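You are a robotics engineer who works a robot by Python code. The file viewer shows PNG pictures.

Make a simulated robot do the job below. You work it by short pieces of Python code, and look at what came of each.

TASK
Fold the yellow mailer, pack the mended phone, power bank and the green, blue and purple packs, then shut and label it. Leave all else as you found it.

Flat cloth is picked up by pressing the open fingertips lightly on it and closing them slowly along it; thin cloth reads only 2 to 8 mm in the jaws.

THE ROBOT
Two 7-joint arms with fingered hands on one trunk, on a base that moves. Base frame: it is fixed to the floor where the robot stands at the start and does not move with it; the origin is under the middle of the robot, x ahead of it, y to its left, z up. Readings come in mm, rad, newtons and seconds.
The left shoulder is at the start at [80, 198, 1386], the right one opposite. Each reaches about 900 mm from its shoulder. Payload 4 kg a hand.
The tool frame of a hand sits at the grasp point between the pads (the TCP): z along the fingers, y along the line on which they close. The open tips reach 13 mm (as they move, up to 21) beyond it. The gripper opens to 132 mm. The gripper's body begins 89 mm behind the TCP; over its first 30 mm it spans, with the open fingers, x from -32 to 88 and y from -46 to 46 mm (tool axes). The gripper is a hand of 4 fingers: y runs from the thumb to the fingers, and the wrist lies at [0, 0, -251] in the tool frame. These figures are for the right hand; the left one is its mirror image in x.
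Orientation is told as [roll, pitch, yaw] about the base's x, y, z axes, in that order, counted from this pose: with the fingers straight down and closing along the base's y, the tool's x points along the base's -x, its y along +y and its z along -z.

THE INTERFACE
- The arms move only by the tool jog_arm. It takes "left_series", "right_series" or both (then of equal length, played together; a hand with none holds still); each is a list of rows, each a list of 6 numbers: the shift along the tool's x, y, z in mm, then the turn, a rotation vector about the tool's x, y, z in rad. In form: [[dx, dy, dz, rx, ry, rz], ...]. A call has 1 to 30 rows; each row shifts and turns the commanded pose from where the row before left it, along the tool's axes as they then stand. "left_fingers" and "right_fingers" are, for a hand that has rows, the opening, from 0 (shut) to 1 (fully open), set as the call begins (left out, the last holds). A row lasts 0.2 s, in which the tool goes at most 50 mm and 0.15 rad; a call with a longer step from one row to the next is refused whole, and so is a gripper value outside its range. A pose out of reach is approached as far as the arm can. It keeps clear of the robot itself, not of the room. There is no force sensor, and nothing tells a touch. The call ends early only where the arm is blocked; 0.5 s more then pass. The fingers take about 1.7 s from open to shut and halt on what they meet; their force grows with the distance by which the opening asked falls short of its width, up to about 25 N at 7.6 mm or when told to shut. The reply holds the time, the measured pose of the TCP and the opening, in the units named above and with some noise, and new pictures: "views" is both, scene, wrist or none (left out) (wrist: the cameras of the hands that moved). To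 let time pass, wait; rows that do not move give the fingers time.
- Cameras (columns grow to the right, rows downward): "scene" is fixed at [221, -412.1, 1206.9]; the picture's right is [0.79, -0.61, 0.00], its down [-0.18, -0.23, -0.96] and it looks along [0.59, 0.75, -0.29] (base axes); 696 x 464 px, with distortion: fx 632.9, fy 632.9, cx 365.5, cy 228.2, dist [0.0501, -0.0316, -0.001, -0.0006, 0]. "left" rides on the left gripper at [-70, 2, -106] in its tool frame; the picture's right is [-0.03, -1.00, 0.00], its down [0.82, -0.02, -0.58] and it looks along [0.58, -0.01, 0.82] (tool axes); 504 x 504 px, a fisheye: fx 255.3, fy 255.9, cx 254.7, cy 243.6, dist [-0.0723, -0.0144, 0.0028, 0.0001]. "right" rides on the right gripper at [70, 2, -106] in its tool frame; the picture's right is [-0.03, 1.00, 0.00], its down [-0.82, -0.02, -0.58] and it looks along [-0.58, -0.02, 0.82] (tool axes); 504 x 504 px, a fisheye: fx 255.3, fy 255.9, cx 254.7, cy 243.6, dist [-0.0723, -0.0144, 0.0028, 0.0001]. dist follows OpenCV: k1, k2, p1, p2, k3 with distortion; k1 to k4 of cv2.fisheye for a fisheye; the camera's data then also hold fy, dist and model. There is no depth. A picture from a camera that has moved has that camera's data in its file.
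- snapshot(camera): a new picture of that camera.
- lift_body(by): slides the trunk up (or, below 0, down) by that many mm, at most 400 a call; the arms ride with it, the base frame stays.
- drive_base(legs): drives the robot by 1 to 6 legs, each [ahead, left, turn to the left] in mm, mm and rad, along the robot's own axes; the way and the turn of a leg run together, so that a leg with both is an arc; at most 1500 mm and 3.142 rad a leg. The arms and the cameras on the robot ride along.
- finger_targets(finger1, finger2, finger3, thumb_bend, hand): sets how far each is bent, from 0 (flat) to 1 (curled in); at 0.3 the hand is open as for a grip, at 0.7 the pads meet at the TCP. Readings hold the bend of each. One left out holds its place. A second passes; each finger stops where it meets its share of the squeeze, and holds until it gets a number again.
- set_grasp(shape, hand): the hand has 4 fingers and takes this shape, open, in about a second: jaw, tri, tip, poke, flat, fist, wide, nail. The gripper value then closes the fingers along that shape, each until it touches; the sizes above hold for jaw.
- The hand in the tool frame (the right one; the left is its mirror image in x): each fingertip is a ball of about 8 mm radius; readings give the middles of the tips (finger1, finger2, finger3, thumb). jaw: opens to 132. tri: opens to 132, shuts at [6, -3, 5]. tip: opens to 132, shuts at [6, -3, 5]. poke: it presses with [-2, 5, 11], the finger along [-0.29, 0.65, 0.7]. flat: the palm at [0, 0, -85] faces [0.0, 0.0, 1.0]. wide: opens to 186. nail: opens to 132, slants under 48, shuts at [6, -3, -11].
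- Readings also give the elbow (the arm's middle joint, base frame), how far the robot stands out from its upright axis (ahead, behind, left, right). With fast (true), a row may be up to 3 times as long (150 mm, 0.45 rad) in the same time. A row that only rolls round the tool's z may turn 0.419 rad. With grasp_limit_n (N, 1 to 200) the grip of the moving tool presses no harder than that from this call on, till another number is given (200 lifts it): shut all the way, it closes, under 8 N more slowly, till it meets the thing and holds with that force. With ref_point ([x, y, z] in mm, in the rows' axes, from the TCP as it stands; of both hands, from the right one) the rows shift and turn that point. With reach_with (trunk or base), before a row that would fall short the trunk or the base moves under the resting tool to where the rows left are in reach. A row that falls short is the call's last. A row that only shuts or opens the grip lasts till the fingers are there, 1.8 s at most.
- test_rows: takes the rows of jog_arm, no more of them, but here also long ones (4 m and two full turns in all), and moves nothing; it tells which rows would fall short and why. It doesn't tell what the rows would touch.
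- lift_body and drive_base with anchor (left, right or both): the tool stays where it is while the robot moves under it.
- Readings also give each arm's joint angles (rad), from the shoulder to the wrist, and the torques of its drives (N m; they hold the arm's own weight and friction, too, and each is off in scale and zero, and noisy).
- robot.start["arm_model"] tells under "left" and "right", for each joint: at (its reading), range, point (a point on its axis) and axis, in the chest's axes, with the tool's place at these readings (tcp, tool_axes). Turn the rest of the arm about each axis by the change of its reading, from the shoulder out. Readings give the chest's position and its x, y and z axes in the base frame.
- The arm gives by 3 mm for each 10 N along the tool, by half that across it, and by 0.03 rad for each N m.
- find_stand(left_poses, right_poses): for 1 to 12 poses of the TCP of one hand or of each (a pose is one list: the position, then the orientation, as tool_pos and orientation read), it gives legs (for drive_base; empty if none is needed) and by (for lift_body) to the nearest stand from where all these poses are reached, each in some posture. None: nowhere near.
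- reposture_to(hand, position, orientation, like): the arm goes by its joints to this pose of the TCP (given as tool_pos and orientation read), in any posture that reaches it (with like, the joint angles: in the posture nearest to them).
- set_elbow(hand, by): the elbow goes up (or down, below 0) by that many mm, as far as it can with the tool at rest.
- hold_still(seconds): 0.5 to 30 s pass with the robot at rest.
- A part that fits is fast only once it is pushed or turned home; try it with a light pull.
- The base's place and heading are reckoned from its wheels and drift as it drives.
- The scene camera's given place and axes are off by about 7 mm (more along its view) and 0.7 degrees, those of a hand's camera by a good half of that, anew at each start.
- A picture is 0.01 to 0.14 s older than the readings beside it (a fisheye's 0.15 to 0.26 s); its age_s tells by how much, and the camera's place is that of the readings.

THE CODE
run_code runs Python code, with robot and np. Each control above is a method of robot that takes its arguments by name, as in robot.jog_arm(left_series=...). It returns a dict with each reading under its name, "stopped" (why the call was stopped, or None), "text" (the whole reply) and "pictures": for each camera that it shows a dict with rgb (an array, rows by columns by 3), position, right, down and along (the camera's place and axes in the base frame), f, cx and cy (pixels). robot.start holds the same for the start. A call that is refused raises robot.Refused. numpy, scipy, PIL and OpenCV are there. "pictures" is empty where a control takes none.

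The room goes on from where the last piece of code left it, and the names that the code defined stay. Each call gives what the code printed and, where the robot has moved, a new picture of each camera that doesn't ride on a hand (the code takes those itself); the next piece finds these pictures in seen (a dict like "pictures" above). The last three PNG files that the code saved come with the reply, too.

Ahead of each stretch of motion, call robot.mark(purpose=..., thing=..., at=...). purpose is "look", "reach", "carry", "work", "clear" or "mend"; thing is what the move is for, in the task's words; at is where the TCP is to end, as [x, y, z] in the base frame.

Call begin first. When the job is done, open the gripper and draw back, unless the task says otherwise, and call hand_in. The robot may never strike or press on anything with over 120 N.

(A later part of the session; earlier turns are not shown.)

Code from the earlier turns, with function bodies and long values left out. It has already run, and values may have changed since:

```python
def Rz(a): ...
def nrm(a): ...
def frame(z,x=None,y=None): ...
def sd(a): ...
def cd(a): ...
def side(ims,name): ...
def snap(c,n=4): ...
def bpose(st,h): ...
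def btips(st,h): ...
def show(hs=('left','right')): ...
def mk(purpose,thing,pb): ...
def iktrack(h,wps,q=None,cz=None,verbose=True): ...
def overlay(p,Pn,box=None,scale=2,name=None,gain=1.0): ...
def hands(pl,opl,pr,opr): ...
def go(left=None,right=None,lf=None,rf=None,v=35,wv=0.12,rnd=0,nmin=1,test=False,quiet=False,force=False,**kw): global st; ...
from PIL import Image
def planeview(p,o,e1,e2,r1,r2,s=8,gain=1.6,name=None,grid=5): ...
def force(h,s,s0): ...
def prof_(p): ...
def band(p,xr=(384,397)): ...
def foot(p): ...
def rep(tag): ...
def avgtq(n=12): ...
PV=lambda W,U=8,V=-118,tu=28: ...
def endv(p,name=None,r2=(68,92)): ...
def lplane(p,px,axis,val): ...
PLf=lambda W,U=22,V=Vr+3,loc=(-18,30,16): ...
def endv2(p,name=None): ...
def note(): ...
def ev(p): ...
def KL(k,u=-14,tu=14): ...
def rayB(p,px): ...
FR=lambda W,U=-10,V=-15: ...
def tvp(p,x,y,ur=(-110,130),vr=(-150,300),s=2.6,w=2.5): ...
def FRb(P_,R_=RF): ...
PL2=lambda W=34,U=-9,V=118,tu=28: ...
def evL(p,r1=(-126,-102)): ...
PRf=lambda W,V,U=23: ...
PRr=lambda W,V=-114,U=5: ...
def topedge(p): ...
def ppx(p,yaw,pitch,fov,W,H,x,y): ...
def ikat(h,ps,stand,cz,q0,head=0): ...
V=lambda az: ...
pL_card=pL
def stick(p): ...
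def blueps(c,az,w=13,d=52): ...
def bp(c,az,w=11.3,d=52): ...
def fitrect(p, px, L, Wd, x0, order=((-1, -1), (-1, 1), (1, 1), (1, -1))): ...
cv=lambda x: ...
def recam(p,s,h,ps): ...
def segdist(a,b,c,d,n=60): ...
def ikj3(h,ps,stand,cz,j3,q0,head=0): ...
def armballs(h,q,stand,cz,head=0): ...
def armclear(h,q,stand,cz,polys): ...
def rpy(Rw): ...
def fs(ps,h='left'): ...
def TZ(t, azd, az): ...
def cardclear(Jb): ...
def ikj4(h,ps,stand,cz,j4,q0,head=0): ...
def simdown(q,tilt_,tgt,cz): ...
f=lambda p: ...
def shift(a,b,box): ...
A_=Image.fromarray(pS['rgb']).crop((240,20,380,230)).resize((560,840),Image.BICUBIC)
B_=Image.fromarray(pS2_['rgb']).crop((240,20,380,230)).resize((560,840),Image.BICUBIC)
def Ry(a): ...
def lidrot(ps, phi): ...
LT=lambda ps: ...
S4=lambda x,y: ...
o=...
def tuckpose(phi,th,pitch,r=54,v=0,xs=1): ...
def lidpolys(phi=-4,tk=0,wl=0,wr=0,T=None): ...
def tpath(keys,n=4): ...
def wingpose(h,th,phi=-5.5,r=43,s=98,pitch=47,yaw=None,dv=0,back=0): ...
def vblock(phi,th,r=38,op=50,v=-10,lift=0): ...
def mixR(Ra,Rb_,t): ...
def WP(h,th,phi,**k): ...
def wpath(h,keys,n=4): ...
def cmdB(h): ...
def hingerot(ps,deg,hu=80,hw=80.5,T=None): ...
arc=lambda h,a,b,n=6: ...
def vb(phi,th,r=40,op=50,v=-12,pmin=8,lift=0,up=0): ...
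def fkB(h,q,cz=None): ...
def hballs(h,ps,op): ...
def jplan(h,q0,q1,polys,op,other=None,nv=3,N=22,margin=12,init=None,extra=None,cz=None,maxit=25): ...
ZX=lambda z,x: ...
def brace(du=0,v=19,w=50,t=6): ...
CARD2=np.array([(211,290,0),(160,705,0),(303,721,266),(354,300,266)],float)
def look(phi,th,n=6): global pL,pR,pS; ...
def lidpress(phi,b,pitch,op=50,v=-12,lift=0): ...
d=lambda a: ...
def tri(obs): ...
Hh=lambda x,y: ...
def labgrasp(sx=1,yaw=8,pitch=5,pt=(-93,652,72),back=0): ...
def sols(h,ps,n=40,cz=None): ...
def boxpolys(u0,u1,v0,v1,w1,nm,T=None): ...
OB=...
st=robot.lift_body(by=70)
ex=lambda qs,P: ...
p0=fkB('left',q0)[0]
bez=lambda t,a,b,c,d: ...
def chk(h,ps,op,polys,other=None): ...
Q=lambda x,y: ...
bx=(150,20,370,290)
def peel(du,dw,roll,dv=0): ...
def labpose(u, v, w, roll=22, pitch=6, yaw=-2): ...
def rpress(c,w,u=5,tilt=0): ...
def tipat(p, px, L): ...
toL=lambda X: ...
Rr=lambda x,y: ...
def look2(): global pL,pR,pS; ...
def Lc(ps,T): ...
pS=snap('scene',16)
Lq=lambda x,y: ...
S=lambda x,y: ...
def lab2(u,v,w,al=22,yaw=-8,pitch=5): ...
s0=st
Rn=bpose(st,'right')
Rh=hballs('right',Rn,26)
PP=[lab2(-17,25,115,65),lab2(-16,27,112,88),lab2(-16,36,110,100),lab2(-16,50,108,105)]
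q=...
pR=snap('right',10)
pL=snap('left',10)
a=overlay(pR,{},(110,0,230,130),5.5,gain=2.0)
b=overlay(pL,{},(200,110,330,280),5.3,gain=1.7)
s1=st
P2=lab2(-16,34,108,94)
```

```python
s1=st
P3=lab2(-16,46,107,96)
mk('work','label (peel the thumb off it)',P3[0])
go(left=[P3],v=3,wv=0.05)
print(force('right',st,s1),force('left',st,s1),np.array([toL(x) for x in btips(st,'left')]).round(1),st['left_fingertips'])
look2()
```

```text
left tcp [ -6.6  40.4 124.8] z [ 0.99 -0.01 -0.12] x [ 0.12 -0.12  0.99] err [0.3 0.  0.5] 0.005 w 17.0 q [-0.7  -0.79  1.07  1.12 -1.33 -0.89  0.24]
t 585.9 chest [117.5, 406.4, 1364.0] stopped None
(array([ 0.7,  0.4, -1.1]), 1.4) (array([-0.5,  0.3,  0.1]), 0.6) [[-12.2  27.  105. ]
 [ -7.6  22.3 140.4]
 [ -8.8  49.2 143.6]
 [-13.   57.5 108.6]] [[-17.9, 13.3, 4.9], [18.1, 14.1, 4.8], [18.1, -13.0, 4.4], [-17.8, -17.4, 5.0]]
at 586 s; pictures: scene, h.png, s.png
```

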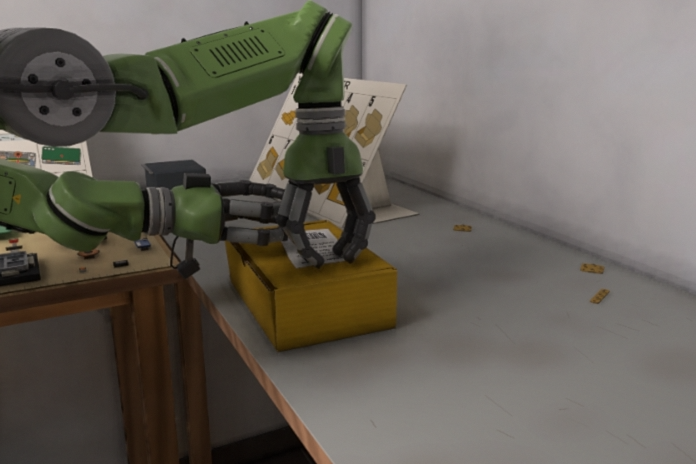

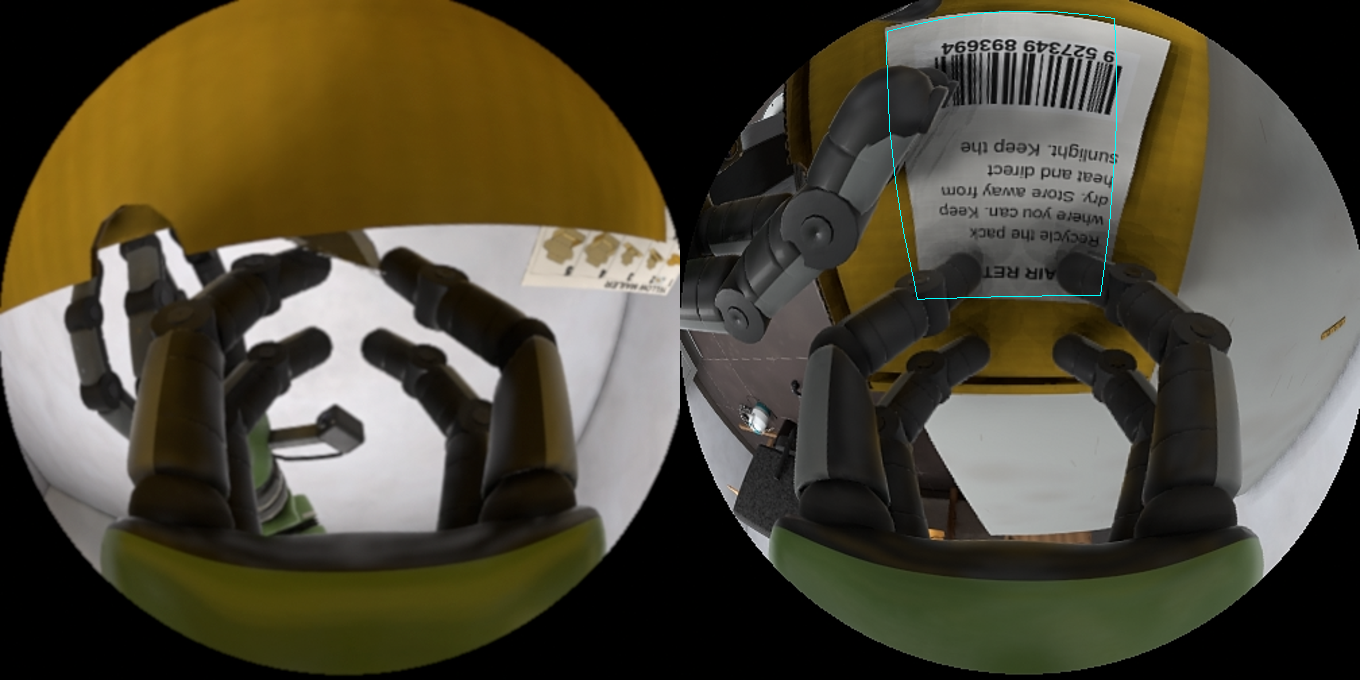

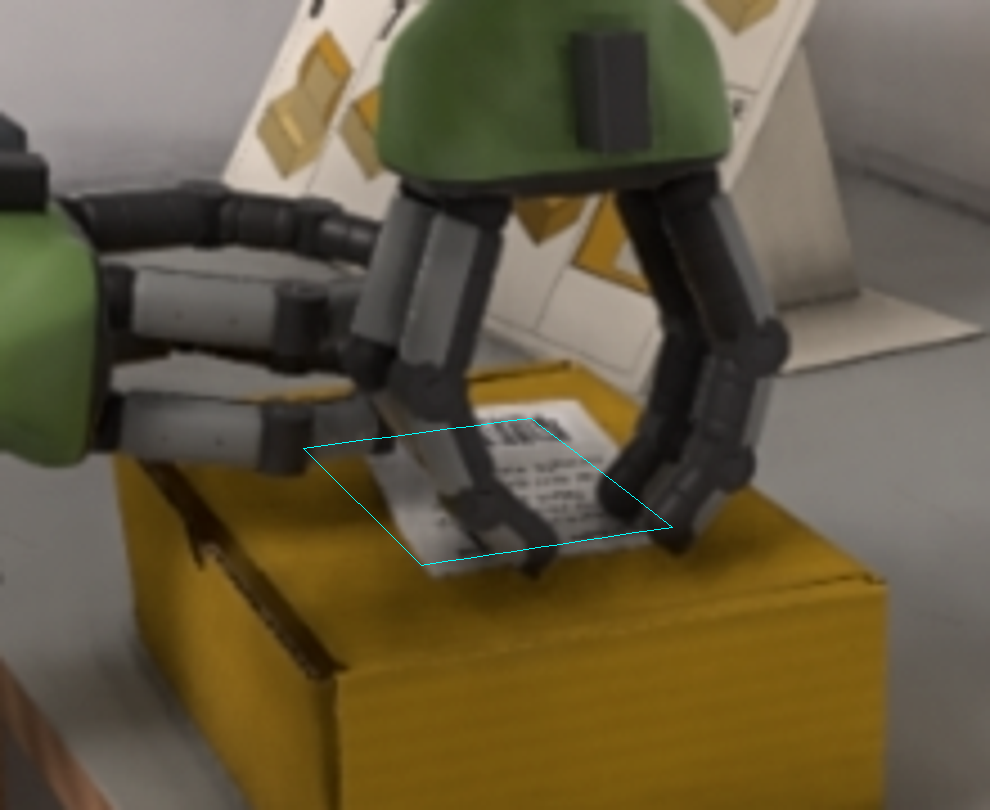

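```python
s1=st
P4=lab2(-18,66,108,96)
mk('clear','label (let go)',P4[0])
go(left=[P4],v=6,wv=0.05)
print(force('right',st,s1),force('left',st,s1),np.array([toL(x) for x in btips(st,'left')]).round(1),st['left_fingertips'])
look2()
```

```text
left tcp [ -7.4  59.9 125.3] z [ 0.99 -0.01 -0.13] x [ 0.12 -0.12  0.99] err [ 0.4 -0.5 -0. ] 0.007 w 24.9 q [-0.65 -0.84  1.07  1.17 -1.36 -0.83  0.22]
t 587.7 chest [117.4, 406.5, 1364.0] stopped None
(array([-0.8, -0.3,  1.2]), 1.4) (array([ 1.4, -0.2, -1.3]), 1.9) [[-14.   39.5 104.1]
 [ -9.1  35.7 140. ]
 [-10.5  75.9 144.6]
 [-14.5  79.8 109. ]] [[-18.5, 20.5, 4.9], [18.0, 20.2, 5.0], [17.8, -20.3, 4.8], [-18.2, -20.1, 5.5]]
at 588 s; pictures: scene, h.png, s.png
```

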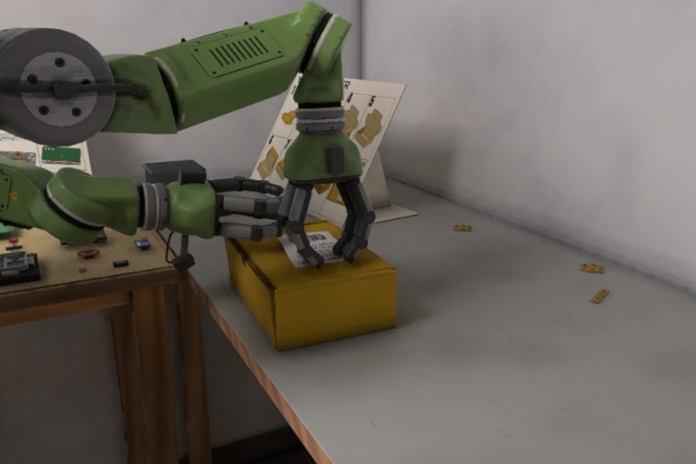

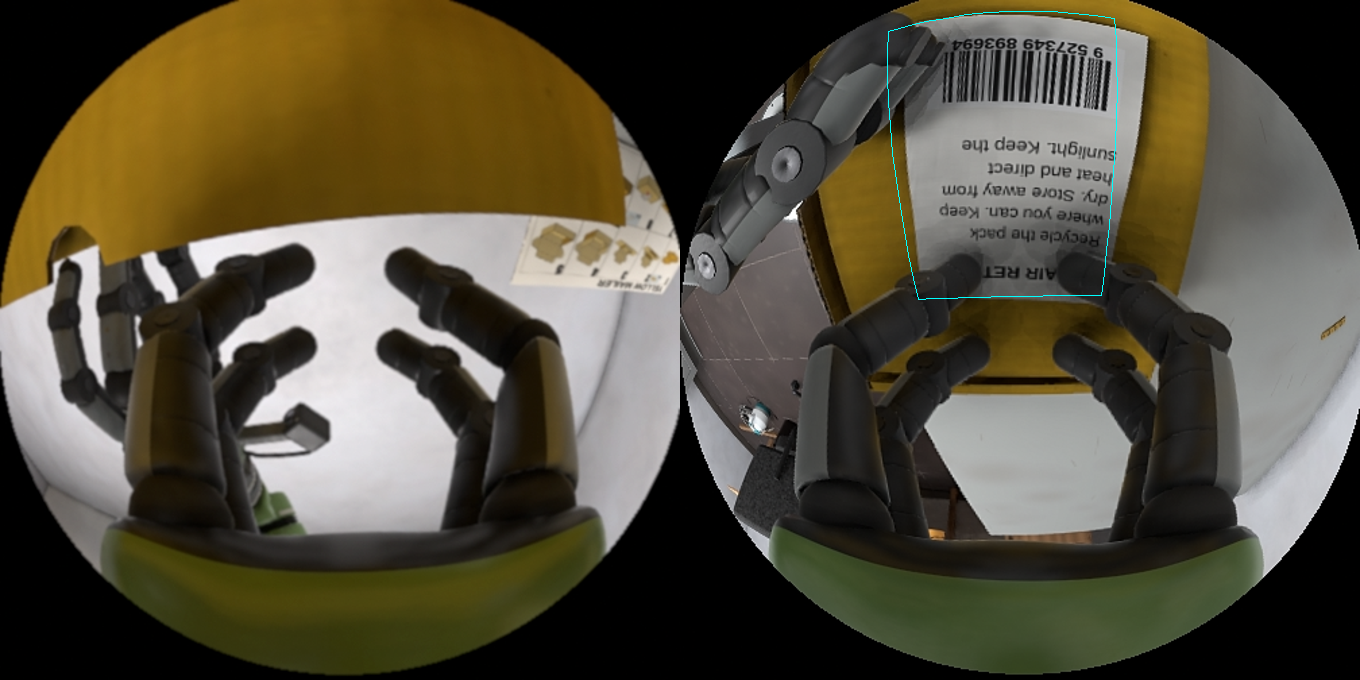

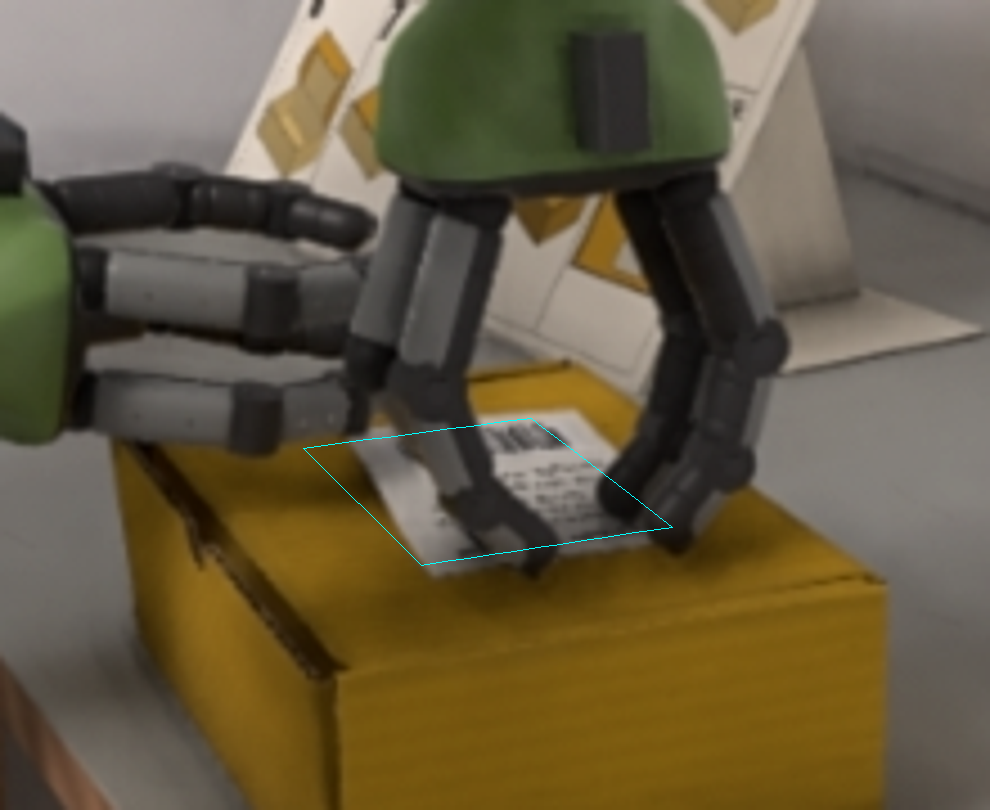

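```python
LW=[lab2(-28,95,135,88),labpose(-45,170,190,roll=60,pitch=14,yaw=14),labpose(-30,260,235,roll=40,pitch=20,yaw=28)]
iktrack('left',LW)
Rd=rpress(-32,88,u=9,tilt=0)
for ps in LW: print(chk('left',ps,70,OB,hballs('right',rpress(27,92,u=13),26)))
P=go(left=LW,v=30,test=True)
mk('clear','label',LW[-1][0])
go(left=LW[:1],v=22,quiet=True) if False else None
go(left=LW,lf=60,v=28,wv=0.12)
look2()
```

```text
left [-16.  92. 153.] [-0.54 -0.99  1.11  1.32 -1.35 -0.69  0.24] 0.0 0.0 elbow [-507.  273.  260.] wrist [-265.   99.  186.]
left [-35. 181. 206.] [-0.59 -1.    1.13  1.48 -1.06 -1.28  0.76] 0.0 0.0 elbow [-503.  276.  261.] wrist [-265.   84.  237.]
left [-18. 272. 248.] [-0.33 -0.96  1.26  1.54 -0.76 -1.4   0.83] 0.0 0.0 elbow [-488.  245.  269.] wrist [-210.  123.  314.]
boxtop:46 table:80 other:-15
boxtop:80 table:138 other:26
boxtop:133 table:196 other:81
13 rows every row is in reach
left tcp [-16.3 271.8 248.2] z [ 0.76  0.59 -0.26] x [-0.32  0.7   0.64] err [ 2.  -0.6  0.3] 0.005 w 59.6 q [-0.34 -0.92  1.2   1.59 -0.74 -1.43  0.81]
t 590.8 chest [116.9, 405.6, 1358.4] stopped None
at 591 s; pictures: scene, h.png, s.png
```

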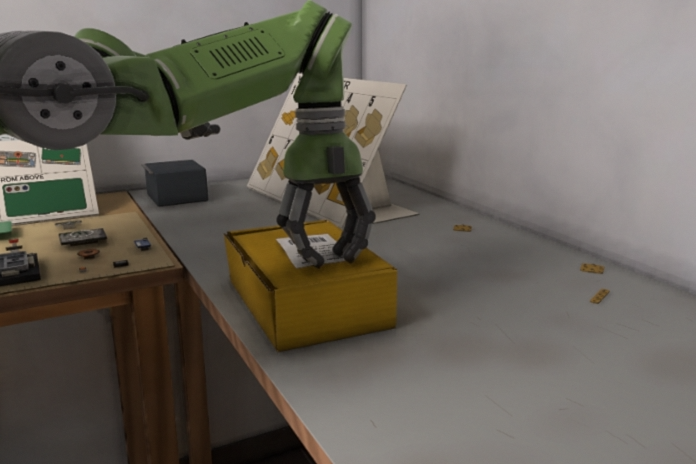

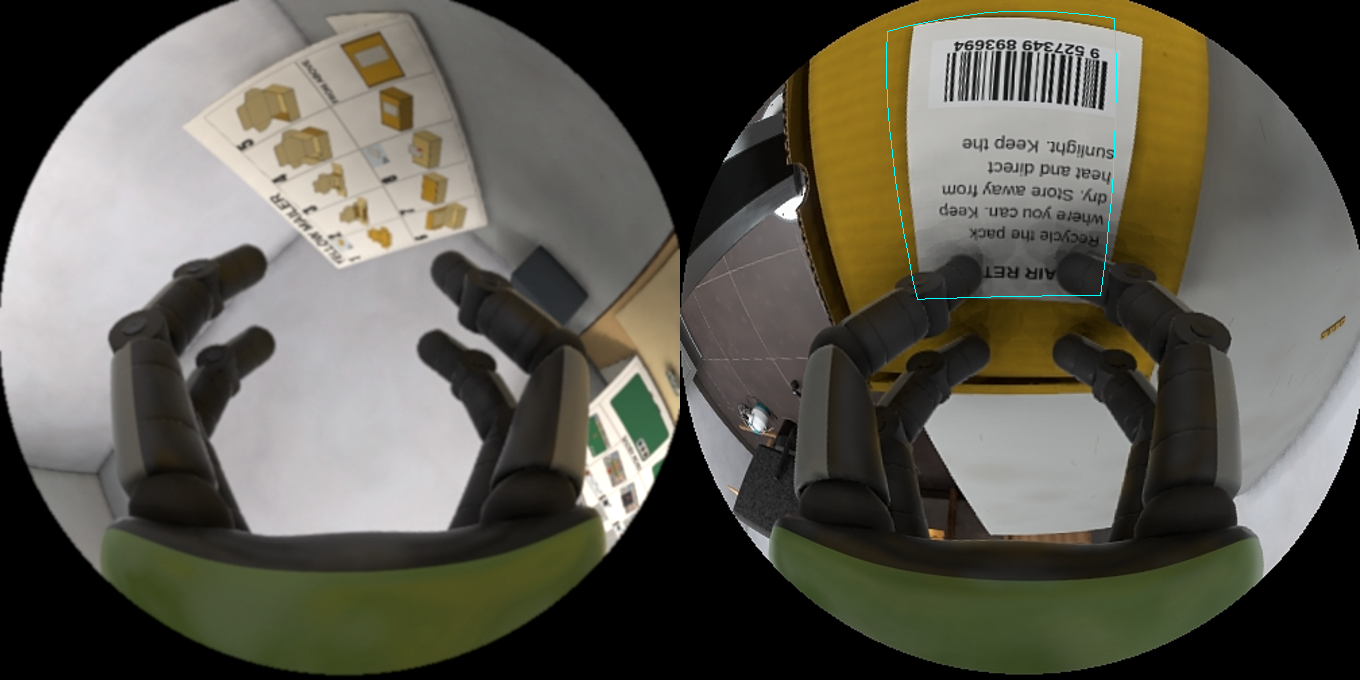

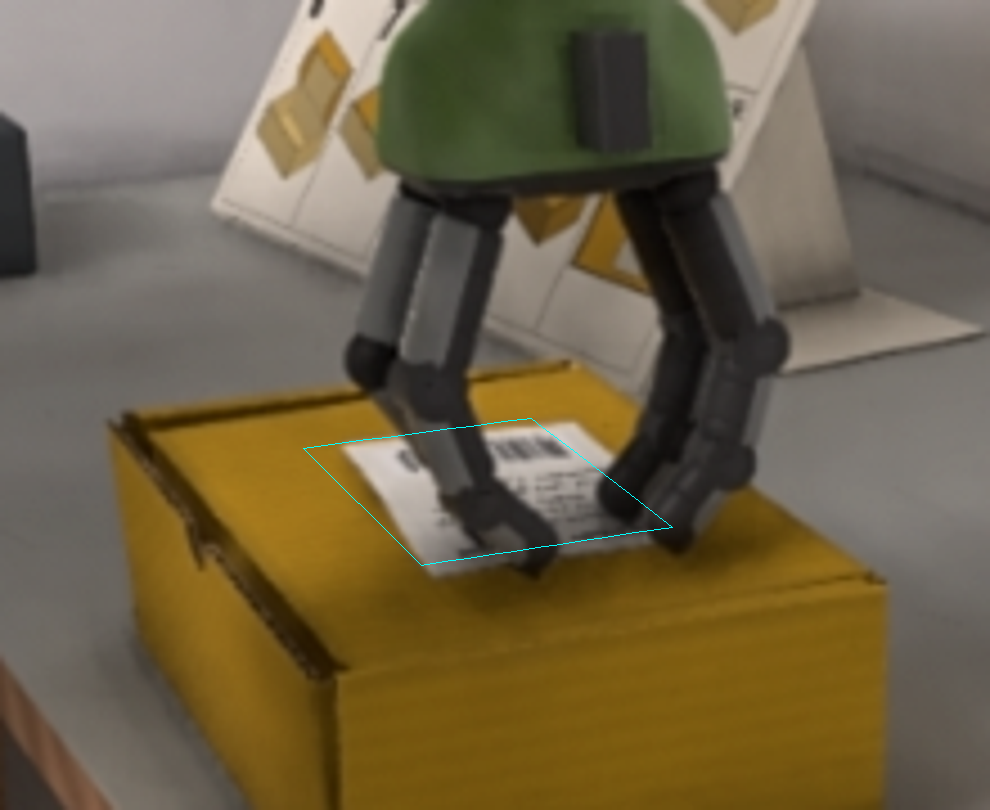

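```python
def dab(c,u,w):
    Rb=Rz(np.radians(-4))@frame((sd(1.5),0,-cd(1.5)),x=(0,1,0)); return LT((np.array([u,c,w],float),Rb))
cprev,uprev=-59,11
pr,Rr_=cmdB('right'); first=(pr+[0,0,15],Rr_)
for i,(c,u) in enumerate([(-31,9),(-12,11),(7,12),(27,13)]):
    mk('work','label (press it down on the lid)',dab(c,u,88)[0])
    up=first if i==0 else dab(cprev,uprev,102)
    go(right=[up,dab(c,u,102),dab(c,u,87.5)],v=10,wv=0.06,quiet=True)
    print(c,force('right',st,s0),np.array([toL(x) for x in btips(st,'right')]).round(1).tolist())
    cprev,uprev=c,u
    if i==0:
        pR1=snap('right',3)
look2()
side([overlay(pR1,{},None,1.35),overlay(pR,{},None,1.35)],'h.png')
```

```text
-31 (array([ 2.7,  1.5, -9.2]), 9.7) [[32.2, -17.0, 88.2], [30.4, -52.8, 88.3], [-11.7, -50.6, 85.8], [-8.8, -13.0, 87.1]]
-12 (array([-0.9,  0.2, -7.5]), 7.6) [[34.0, 4.4, 88.9], [32.4, -31.4, 88.9], [-9.7, -29.2, 86.5], [-7.2, 8.8, 87.9]]
7 (array([ 1.5,  2.8, -7.8]), 8.5) [[35.2, 23.0, 89.0], [33.6, -12.8, 89.1], [-8.5, -10.8, 86.6], [-6.3, 26.1, 87.5]]
27 (array([ 3.9,  1.5, -9.3]), 10.2) [[35.2, 42.2, 88.2], [34.1, 6.2, 88.4], [-8.0, 8.4, 85.9], [-5.2, 46.2, 86.3]]
at 597 s; pictures: scene, s.png, h.png
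```

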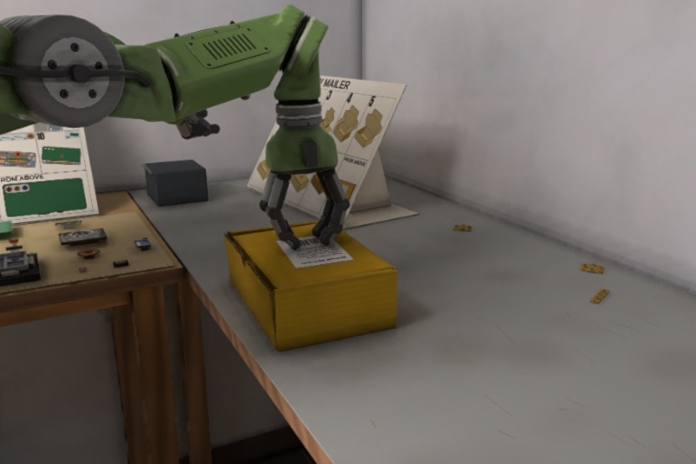

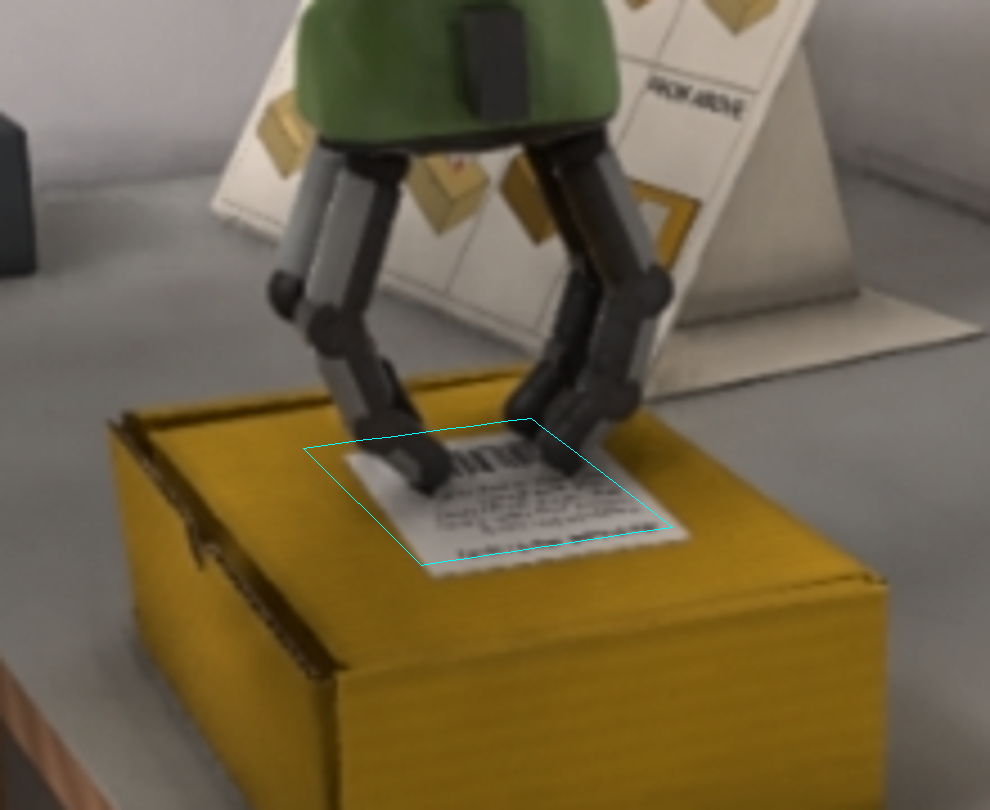

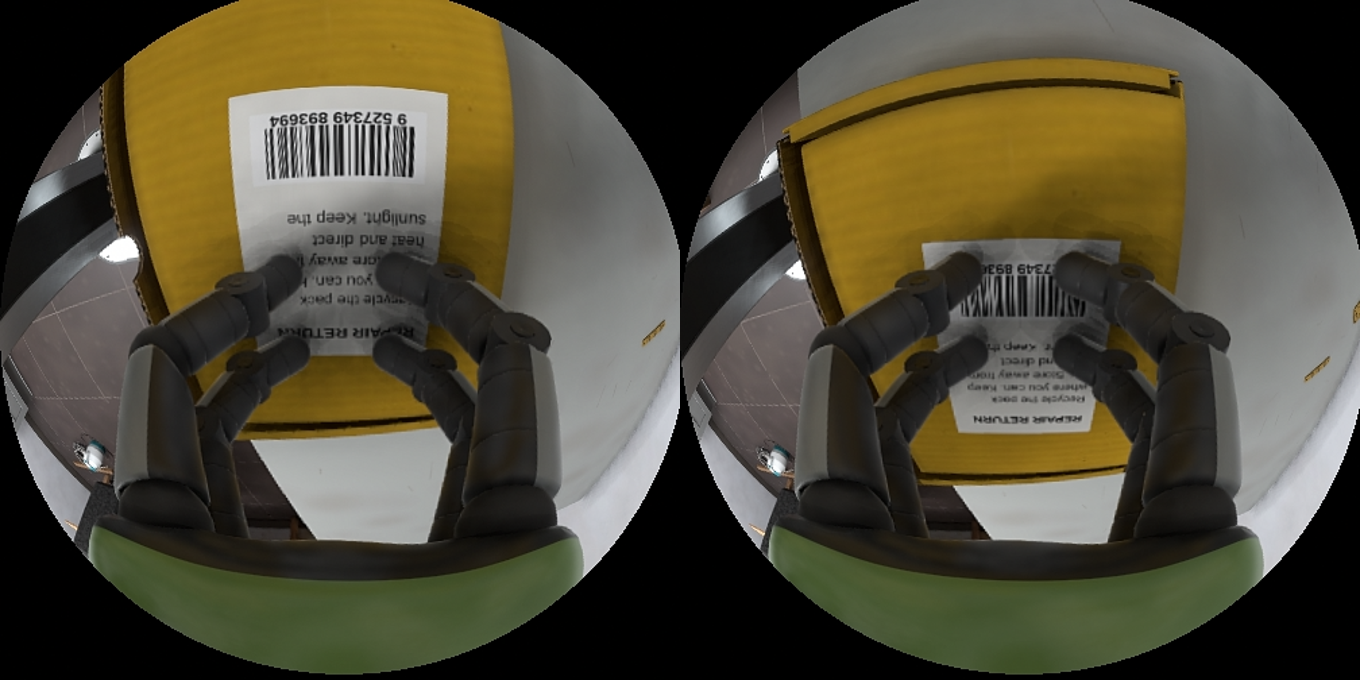

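```python
RU=rpress(-50,215,u=0,tilt=8)
mk('clear','labelled mailer',RU[0])
go(right=[dab(27,13,112),RU],v=24,wv=0.08)
pR=snap('right',8); pS=snap('scene',16); pL=snap('left',4)
overlay(pR,{},(100,30,400,330),3.6,gain=1.3).save('h.png')
overlay(pS,{},(215,205,415,360),6,gain=1.5).save('s.png')
```

```text
right tcp [  3.1 -49.4 216.4] z [ 0.01  0.14 -0.99] x [0.06 0.99 0.14] err [-0.3 -1.   1.4] 0.004 w 26.0 q [-0.26  0.09  1.45  0.46  1.18 -2.57  1.33]
t 599.6 chest [121.5, 406.6, 1358.3] stopped None
at 600 s; pictures: scene, h.png, s.png
```

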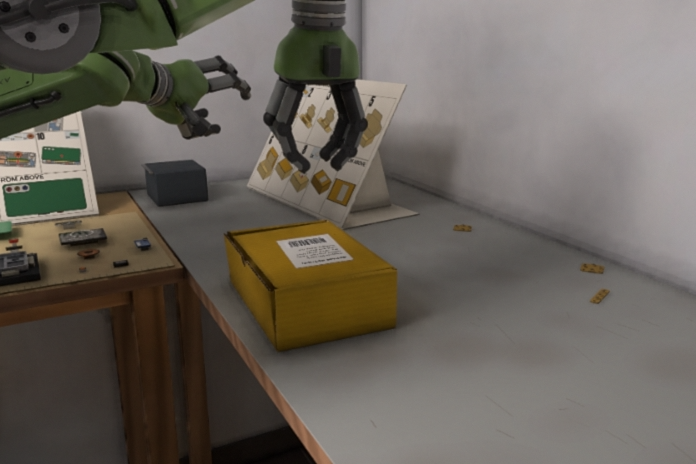

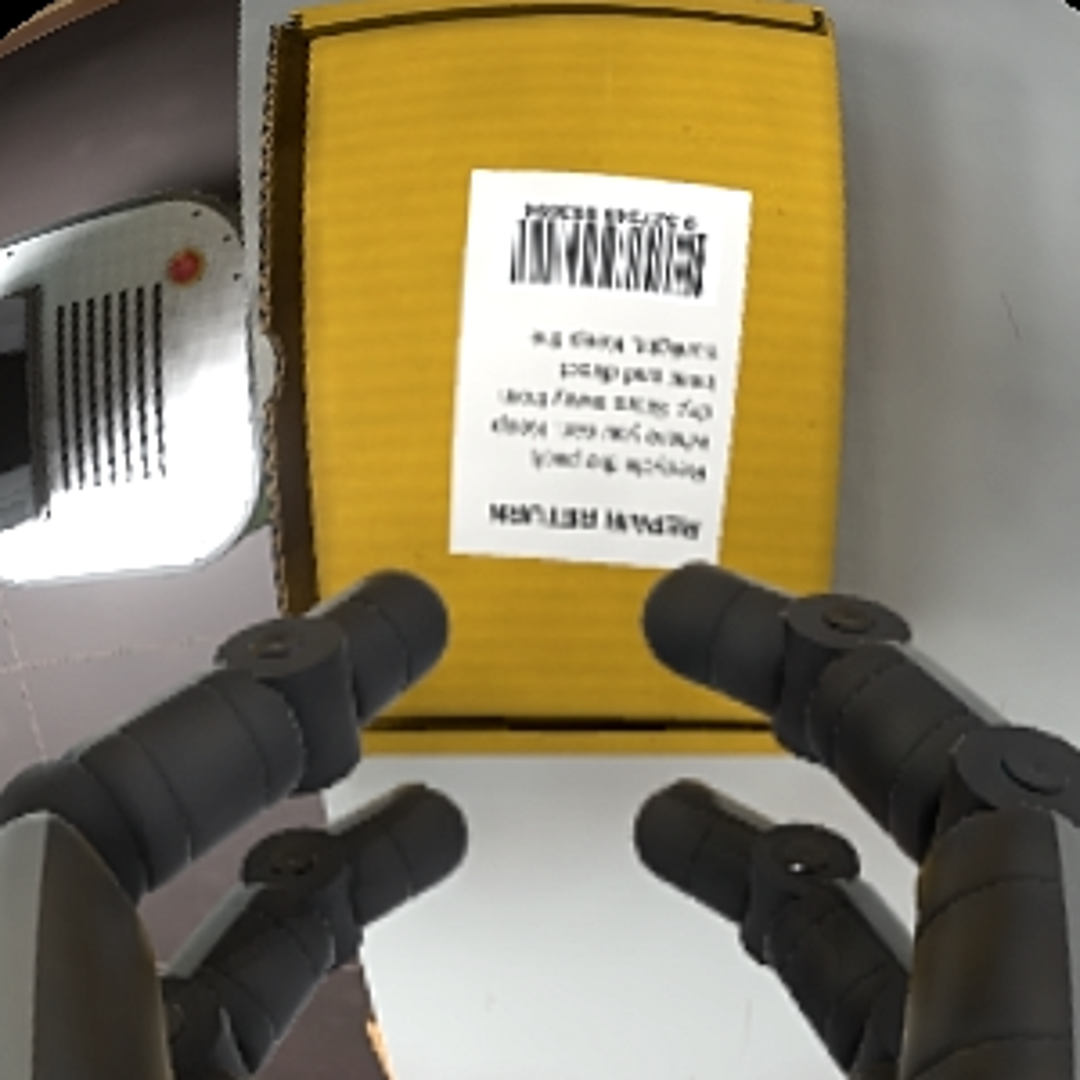

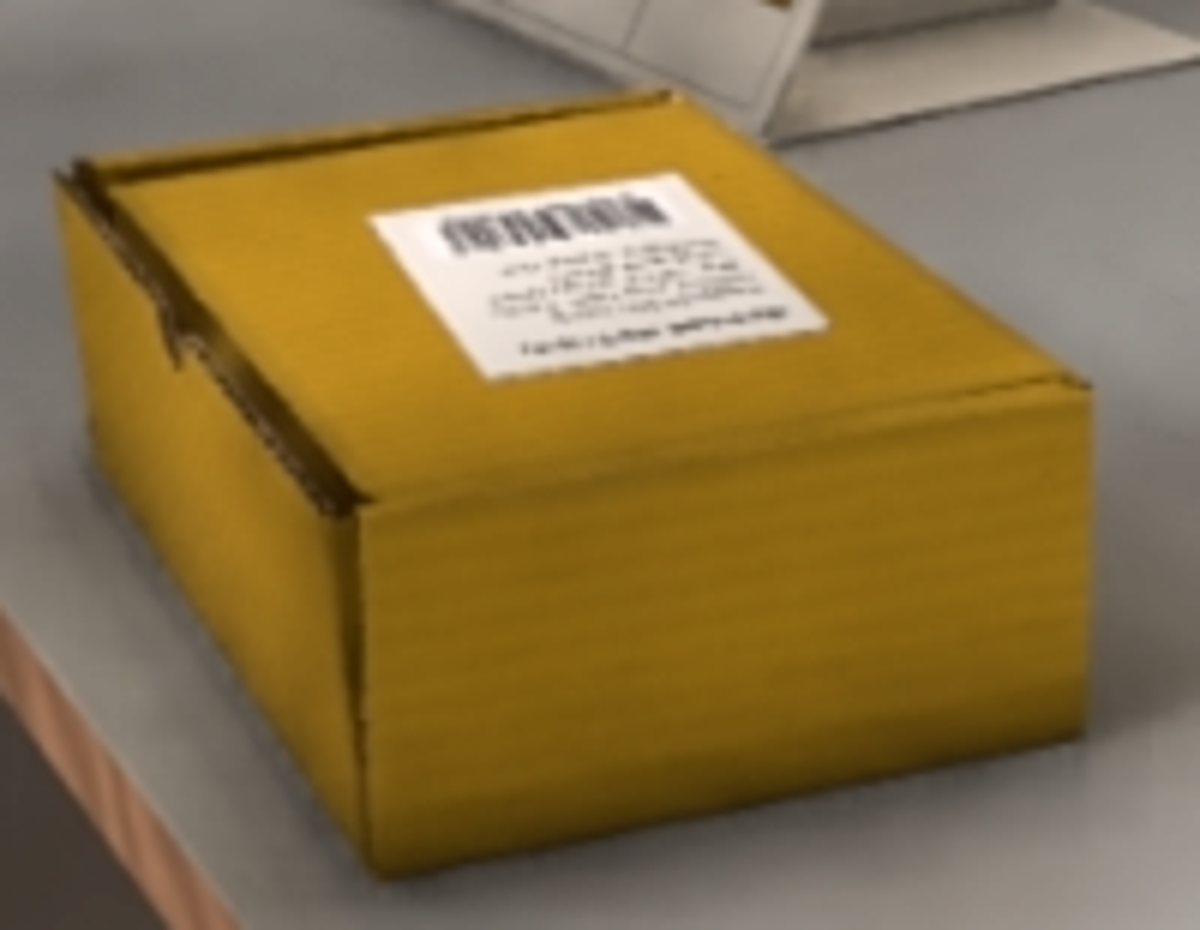

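```python
S=lambda x,y:(x/6+215-.5,y/6+205-.5); Rq=lambda x,y:(x/3.6+100-.5,y/3.6+30-.5)
for n,s_,r_ in [('lab near,left',(366,216),(472,170)),('lab far,left',(680,172),(752,191)),('lab near,right',(486,380),(450,553)),('lab far,right',(831,329),(716,568)),
                ('lid front-left',(108,187),(310,42)),('front wall top-left',(54,172),(274,30)),('side wall top front-left',(80,158),(290,10))]:
    X,e=tri([(pS,S(*s_)),(pR,Rq(*r_))]); print(n,toL(X).round(1),e)
C=np.array(CARD2,float); e1=nrm(C[0]-C[1]); e2=nrm(C[2]-C[1]); e2=nrm(e2-e1*(e1@e2))
ims=[planeview(p,C[1],e1,e2,(150,430),(-10,170),s=2.5,gain=1.3,grid=50) for p in (pL,pS)]
side(ims,'s.png')
planeview(pL_card,C[1],e1,e2,(-10,430),(-10,320),s=3,gain=1.3,grid=50).save('h.png')
```

```text
lab near,left [-20.9  57.6  76.5] [0.9, 0.9]
lab far,left [56.  52.1 78.6] [1.4, 1.4]
lab near,right [-30.  -56.5  75.7] [0.7, 0.7]
lab far,right [ 46.6 -61.3  76.8] [0.9, 0.9]
lid front-left [-69.2 111.7  74.5] [0.9, 0.9]
front wall top-left [-80.3 118.5  77.7] [0.6, 0.6]
side wall top front-left [-73.9 124.3  79.4] [2.0, 2.0]
at 600 s; pictures: s.png, h.png
```

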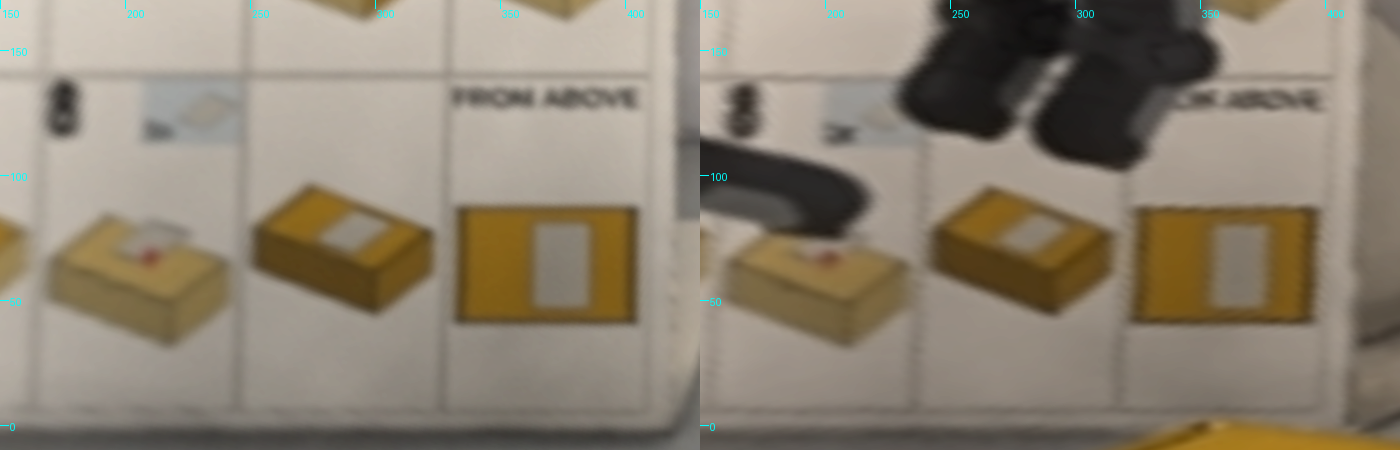

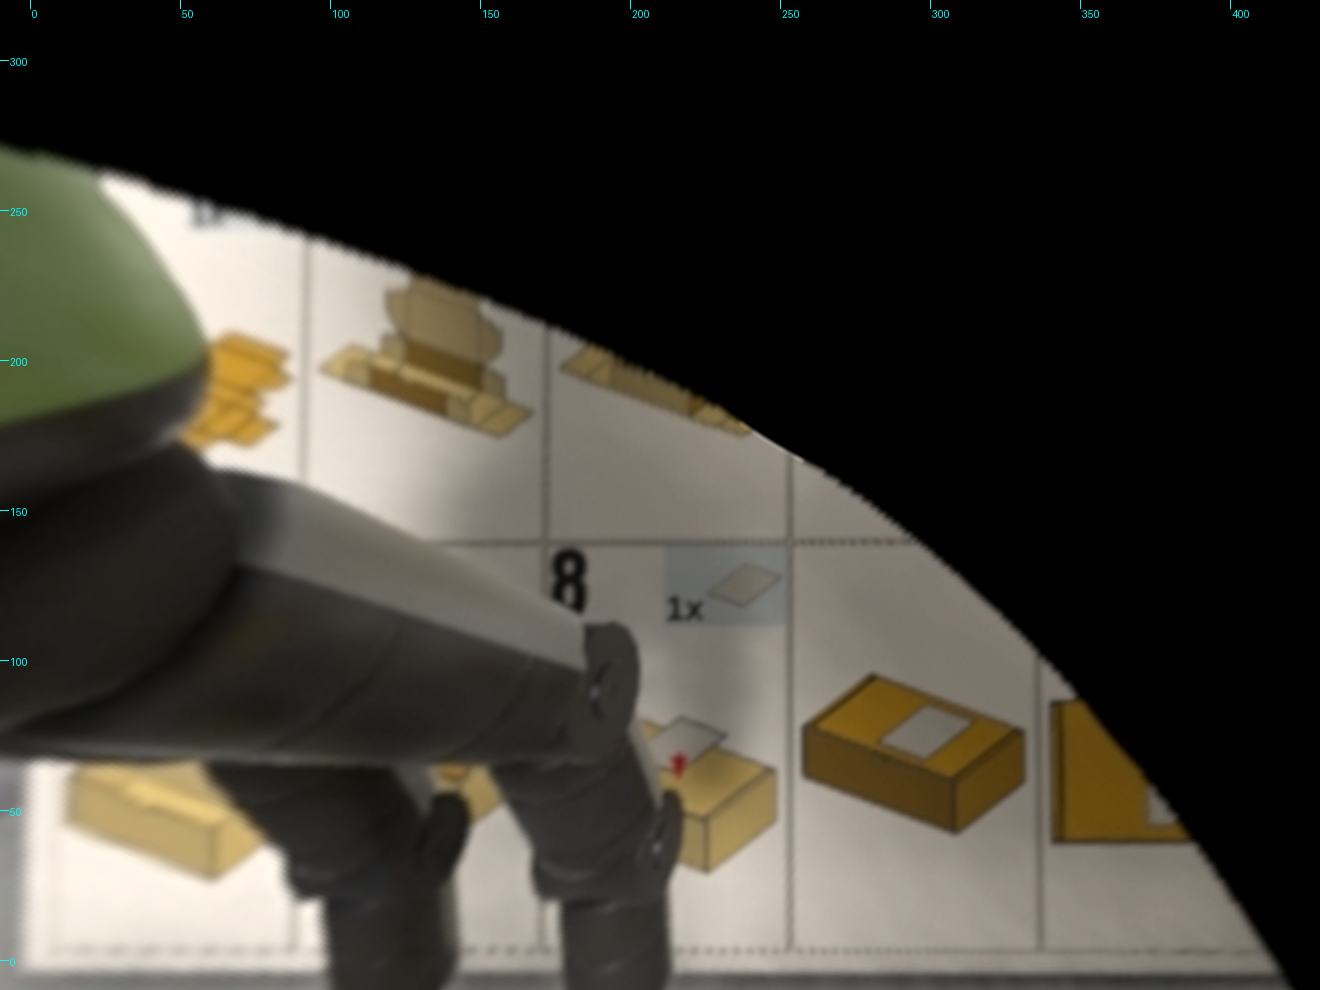

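```python
RF=rpress(-190,265,u=-45,tilt=14)
iktrack('right',[RF])
mk('clear','labelled mailer',RF[0])
go(right=[RF],rf=110,v=30,wv=0.08)
pS=snap('scene',12); pR=snap('right',4)
p_start=robot.start['pictures'].get('scene') if 'pictures' in robot.start else None
print(p_start is not None)
A_=Image.fromarray((p_start or p0)['rgb']); B_=Image.fromarray(pS['rgb'])
side([A_,B_],'s.png')
bx=(0,60,460,300)
o=Image.new('RGB',(1150,1200)); o.paste(A_.crop(bx).resize((1150,600),Image.BICUBIC),(0,0)); o.paste(B_.crop(bx).resize((1150,600),Image.BICUBIC),(0,600)); o.save('h.png')
```

```text
right [ -50. -186.  265.] [ 0.11 -0.19  1.66  0.65  1.6  -2.86  1.33] 21.6 0.08 elbow [-331. -196.  363.] wrist [ -57. -248.  492.]
Traceback (most recent call last):
  File "code351", line 4, in <module>
    go(right=[RF],rf=110,v=30,wv=0.08)
    ~~^^^^^^^^^^^^^^^^^^^^^^^^^^^^^^^^
Short: TEST: right hand would fall short: row 5, 6, 7 (row 5: joint 3, 6 at its end (1 is at the shoulder); short by 15.0 mm and 0.017 rad; the last pose is in reach with the trunk moved by 50.0 mm; with reach_with the robot looks for a place from which the rows are in reach)
right fingertips at the last pose, as now bent (base frame): [[582.0, 122.0, 1116.0], [574.0, 88.0, 1108.0], [533.0, 97.0, 1108.0], [541.0, 131.0, 1116.0]]
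at 600 s; pictures: scene
```

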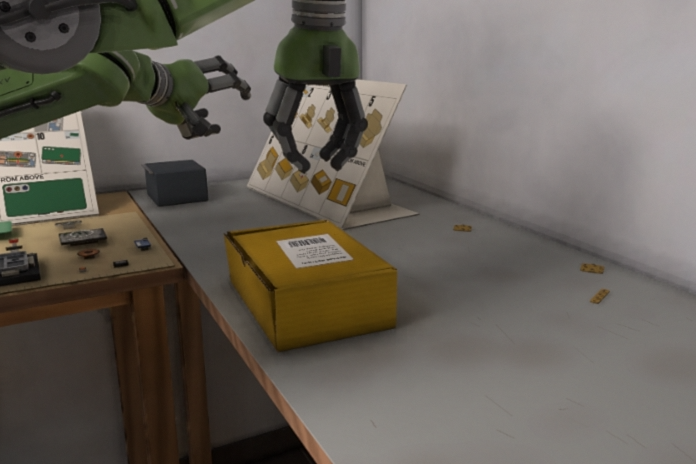

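```python
RF=(np.array([-30,-190,255.]),frame((0.42,0.2,-0.88),x=(0,1,0)))
iktrack('right',[RF])
mk('clear','labelled mailer',RF[0])
go(right=[RF],rf=110,v=30,wv=0.08)
pS=snap('scene',12); pR=snap('right',4)
p_start=robot.start['pictures'].get('scene') if 'pictures' in robot.start else None
print(p_start is not None)
A_=Image.fromarray((p_start or p0)['rgb']); B_=Image.fromarray(pS['rgb'])
side([A_,B_],'s.png')
bx=(0,60,460,300)
o=Image.new('RGB',(1150,1200)); o.paste(A_.crop(bx).resize((1150,600),Image.BICUBIC),(0,0)); o.paste(B_.crop(bx).resize((1150,600),Image.BICUBIC),(0,600)); o.save('h.png')
```

```text
right [ -30. -190.  255.] [ 0.13 -0.42  1.42  1.32  1.27 -2.47  0.87] 0.0 0.0 elbow [-378. -189.  295.] wrist [-136. -241.  477.]
right tcp [ -30.7 -191.2  256.5] z [ 0.42  0.2  -0.88] x [-0.08  0.98  0.18] err [-0.7 -1.2  1.5] 0.005 w 108.1 q [ 0.13 -0.5   1.56  1.21  1.18 -2.36  0.77]
t 601.5 chest [120.1, 406.5, 1359.6] stopped None
True
at 601 s; pictures: scene, s.png, h.png
```

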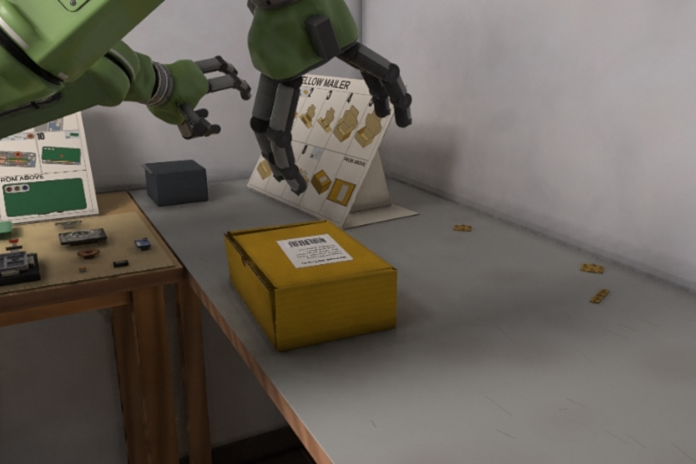

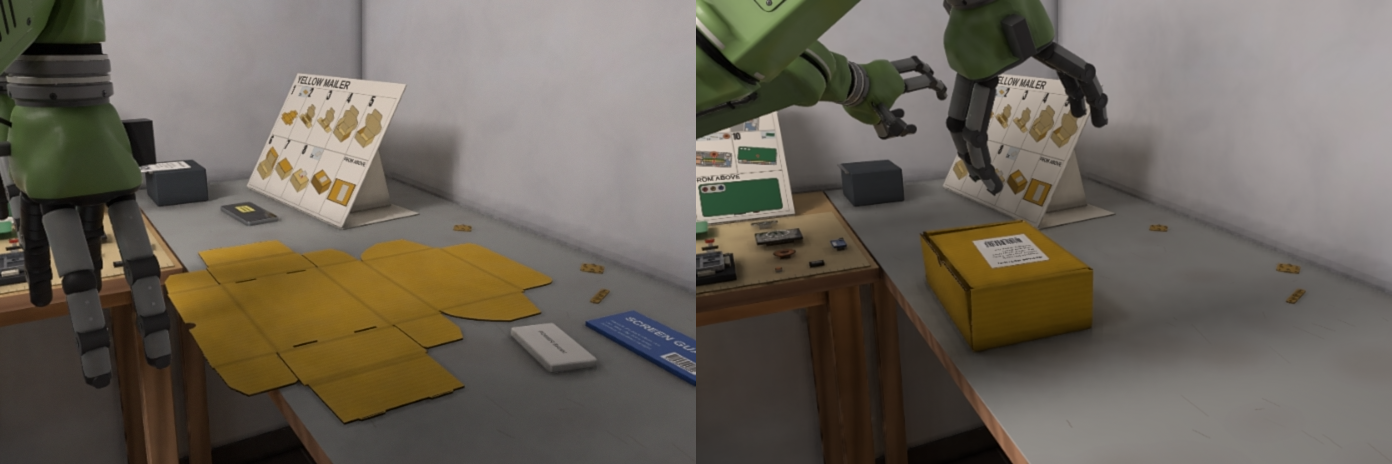

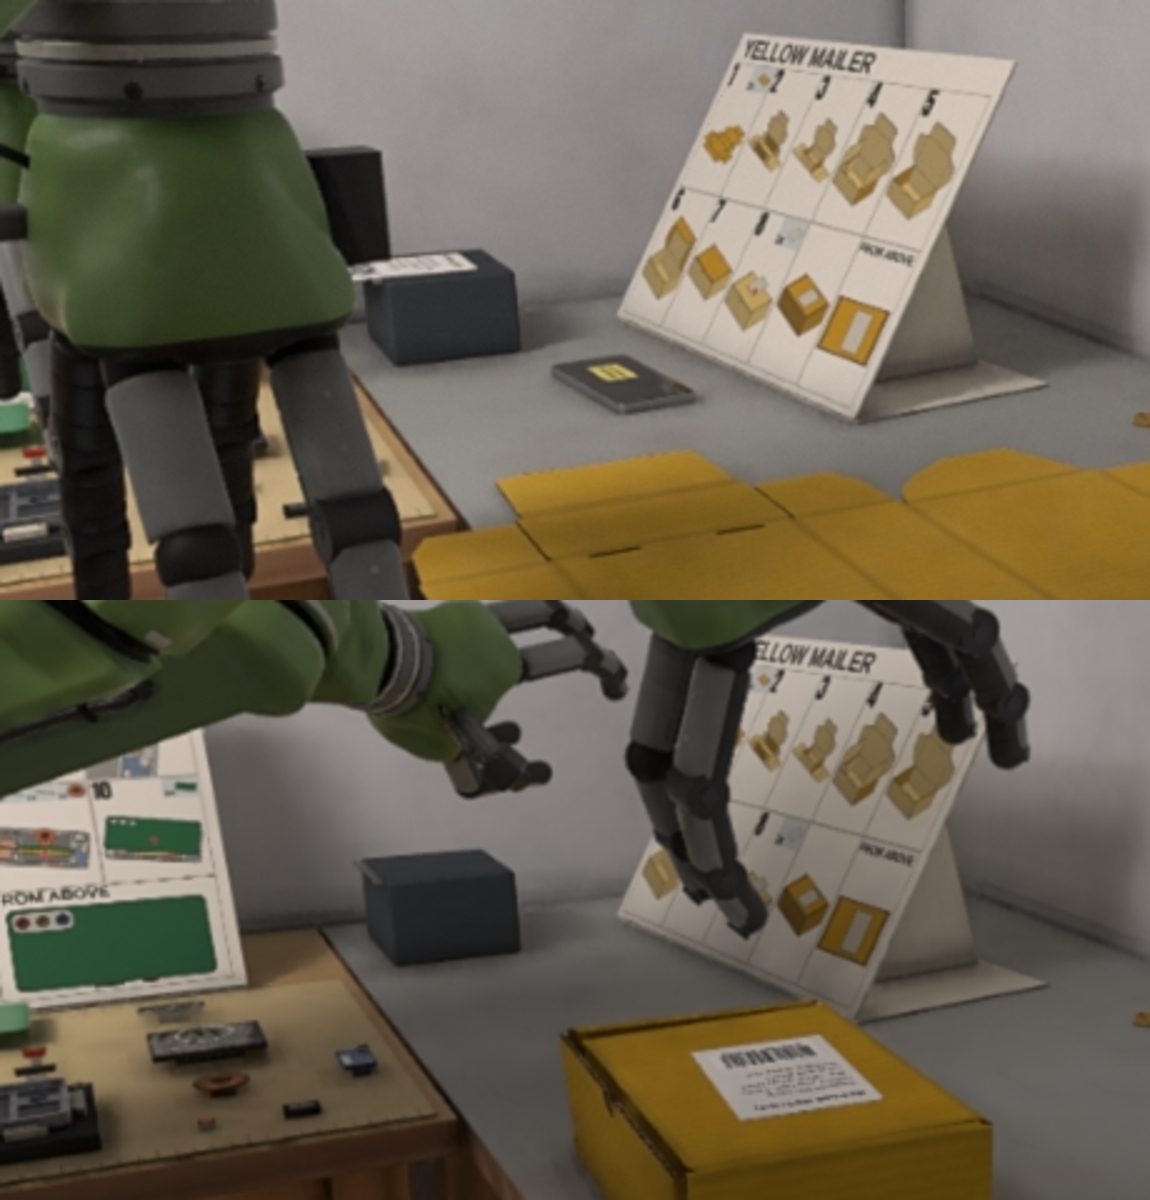

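```python
pa=pS
st=robot.hold_still(seconds=6)
pS=snap('scene',12)
bx=(215,205,415,360)
side([overlay(pa,{},bx,3.4,gain=1.5),overlay(pS,{},bx,3.4,gain=1.5)],'s.png')
d=np.abs(pa['rgb'][215:355,222:402].astype(float)-pS['rgb'][215:355,222:402]).mean(2); print(d.mean(),d.max())
show()
```

```text
0.2791269841269841 2.0
left tcp [-17.5 272.  248.4] z [ 0.76  0.59 -0.26] x [-0.32  0.69  0.64] err [ 0.8 -0.4  0.5] 0.005 w 59.6 q [-0.34 -0.87  1.13  1.64 -0.72 -1.45  0.78]
right tcp [ -30.8 -191.2  256.4] z [ 0.42  0.2  -0.89] x [-0.08  0.98  0.18] err [-0.8 -1.2  1.4] 0.004 w 108.1 q [ 0.13 -0.5   1.56  1.21  1.18 -2.36  0.77]
t 607.5 chest [120.1, 406.3, 1359.6] stopped None
at 607 s; pictures: scene, s.png
```

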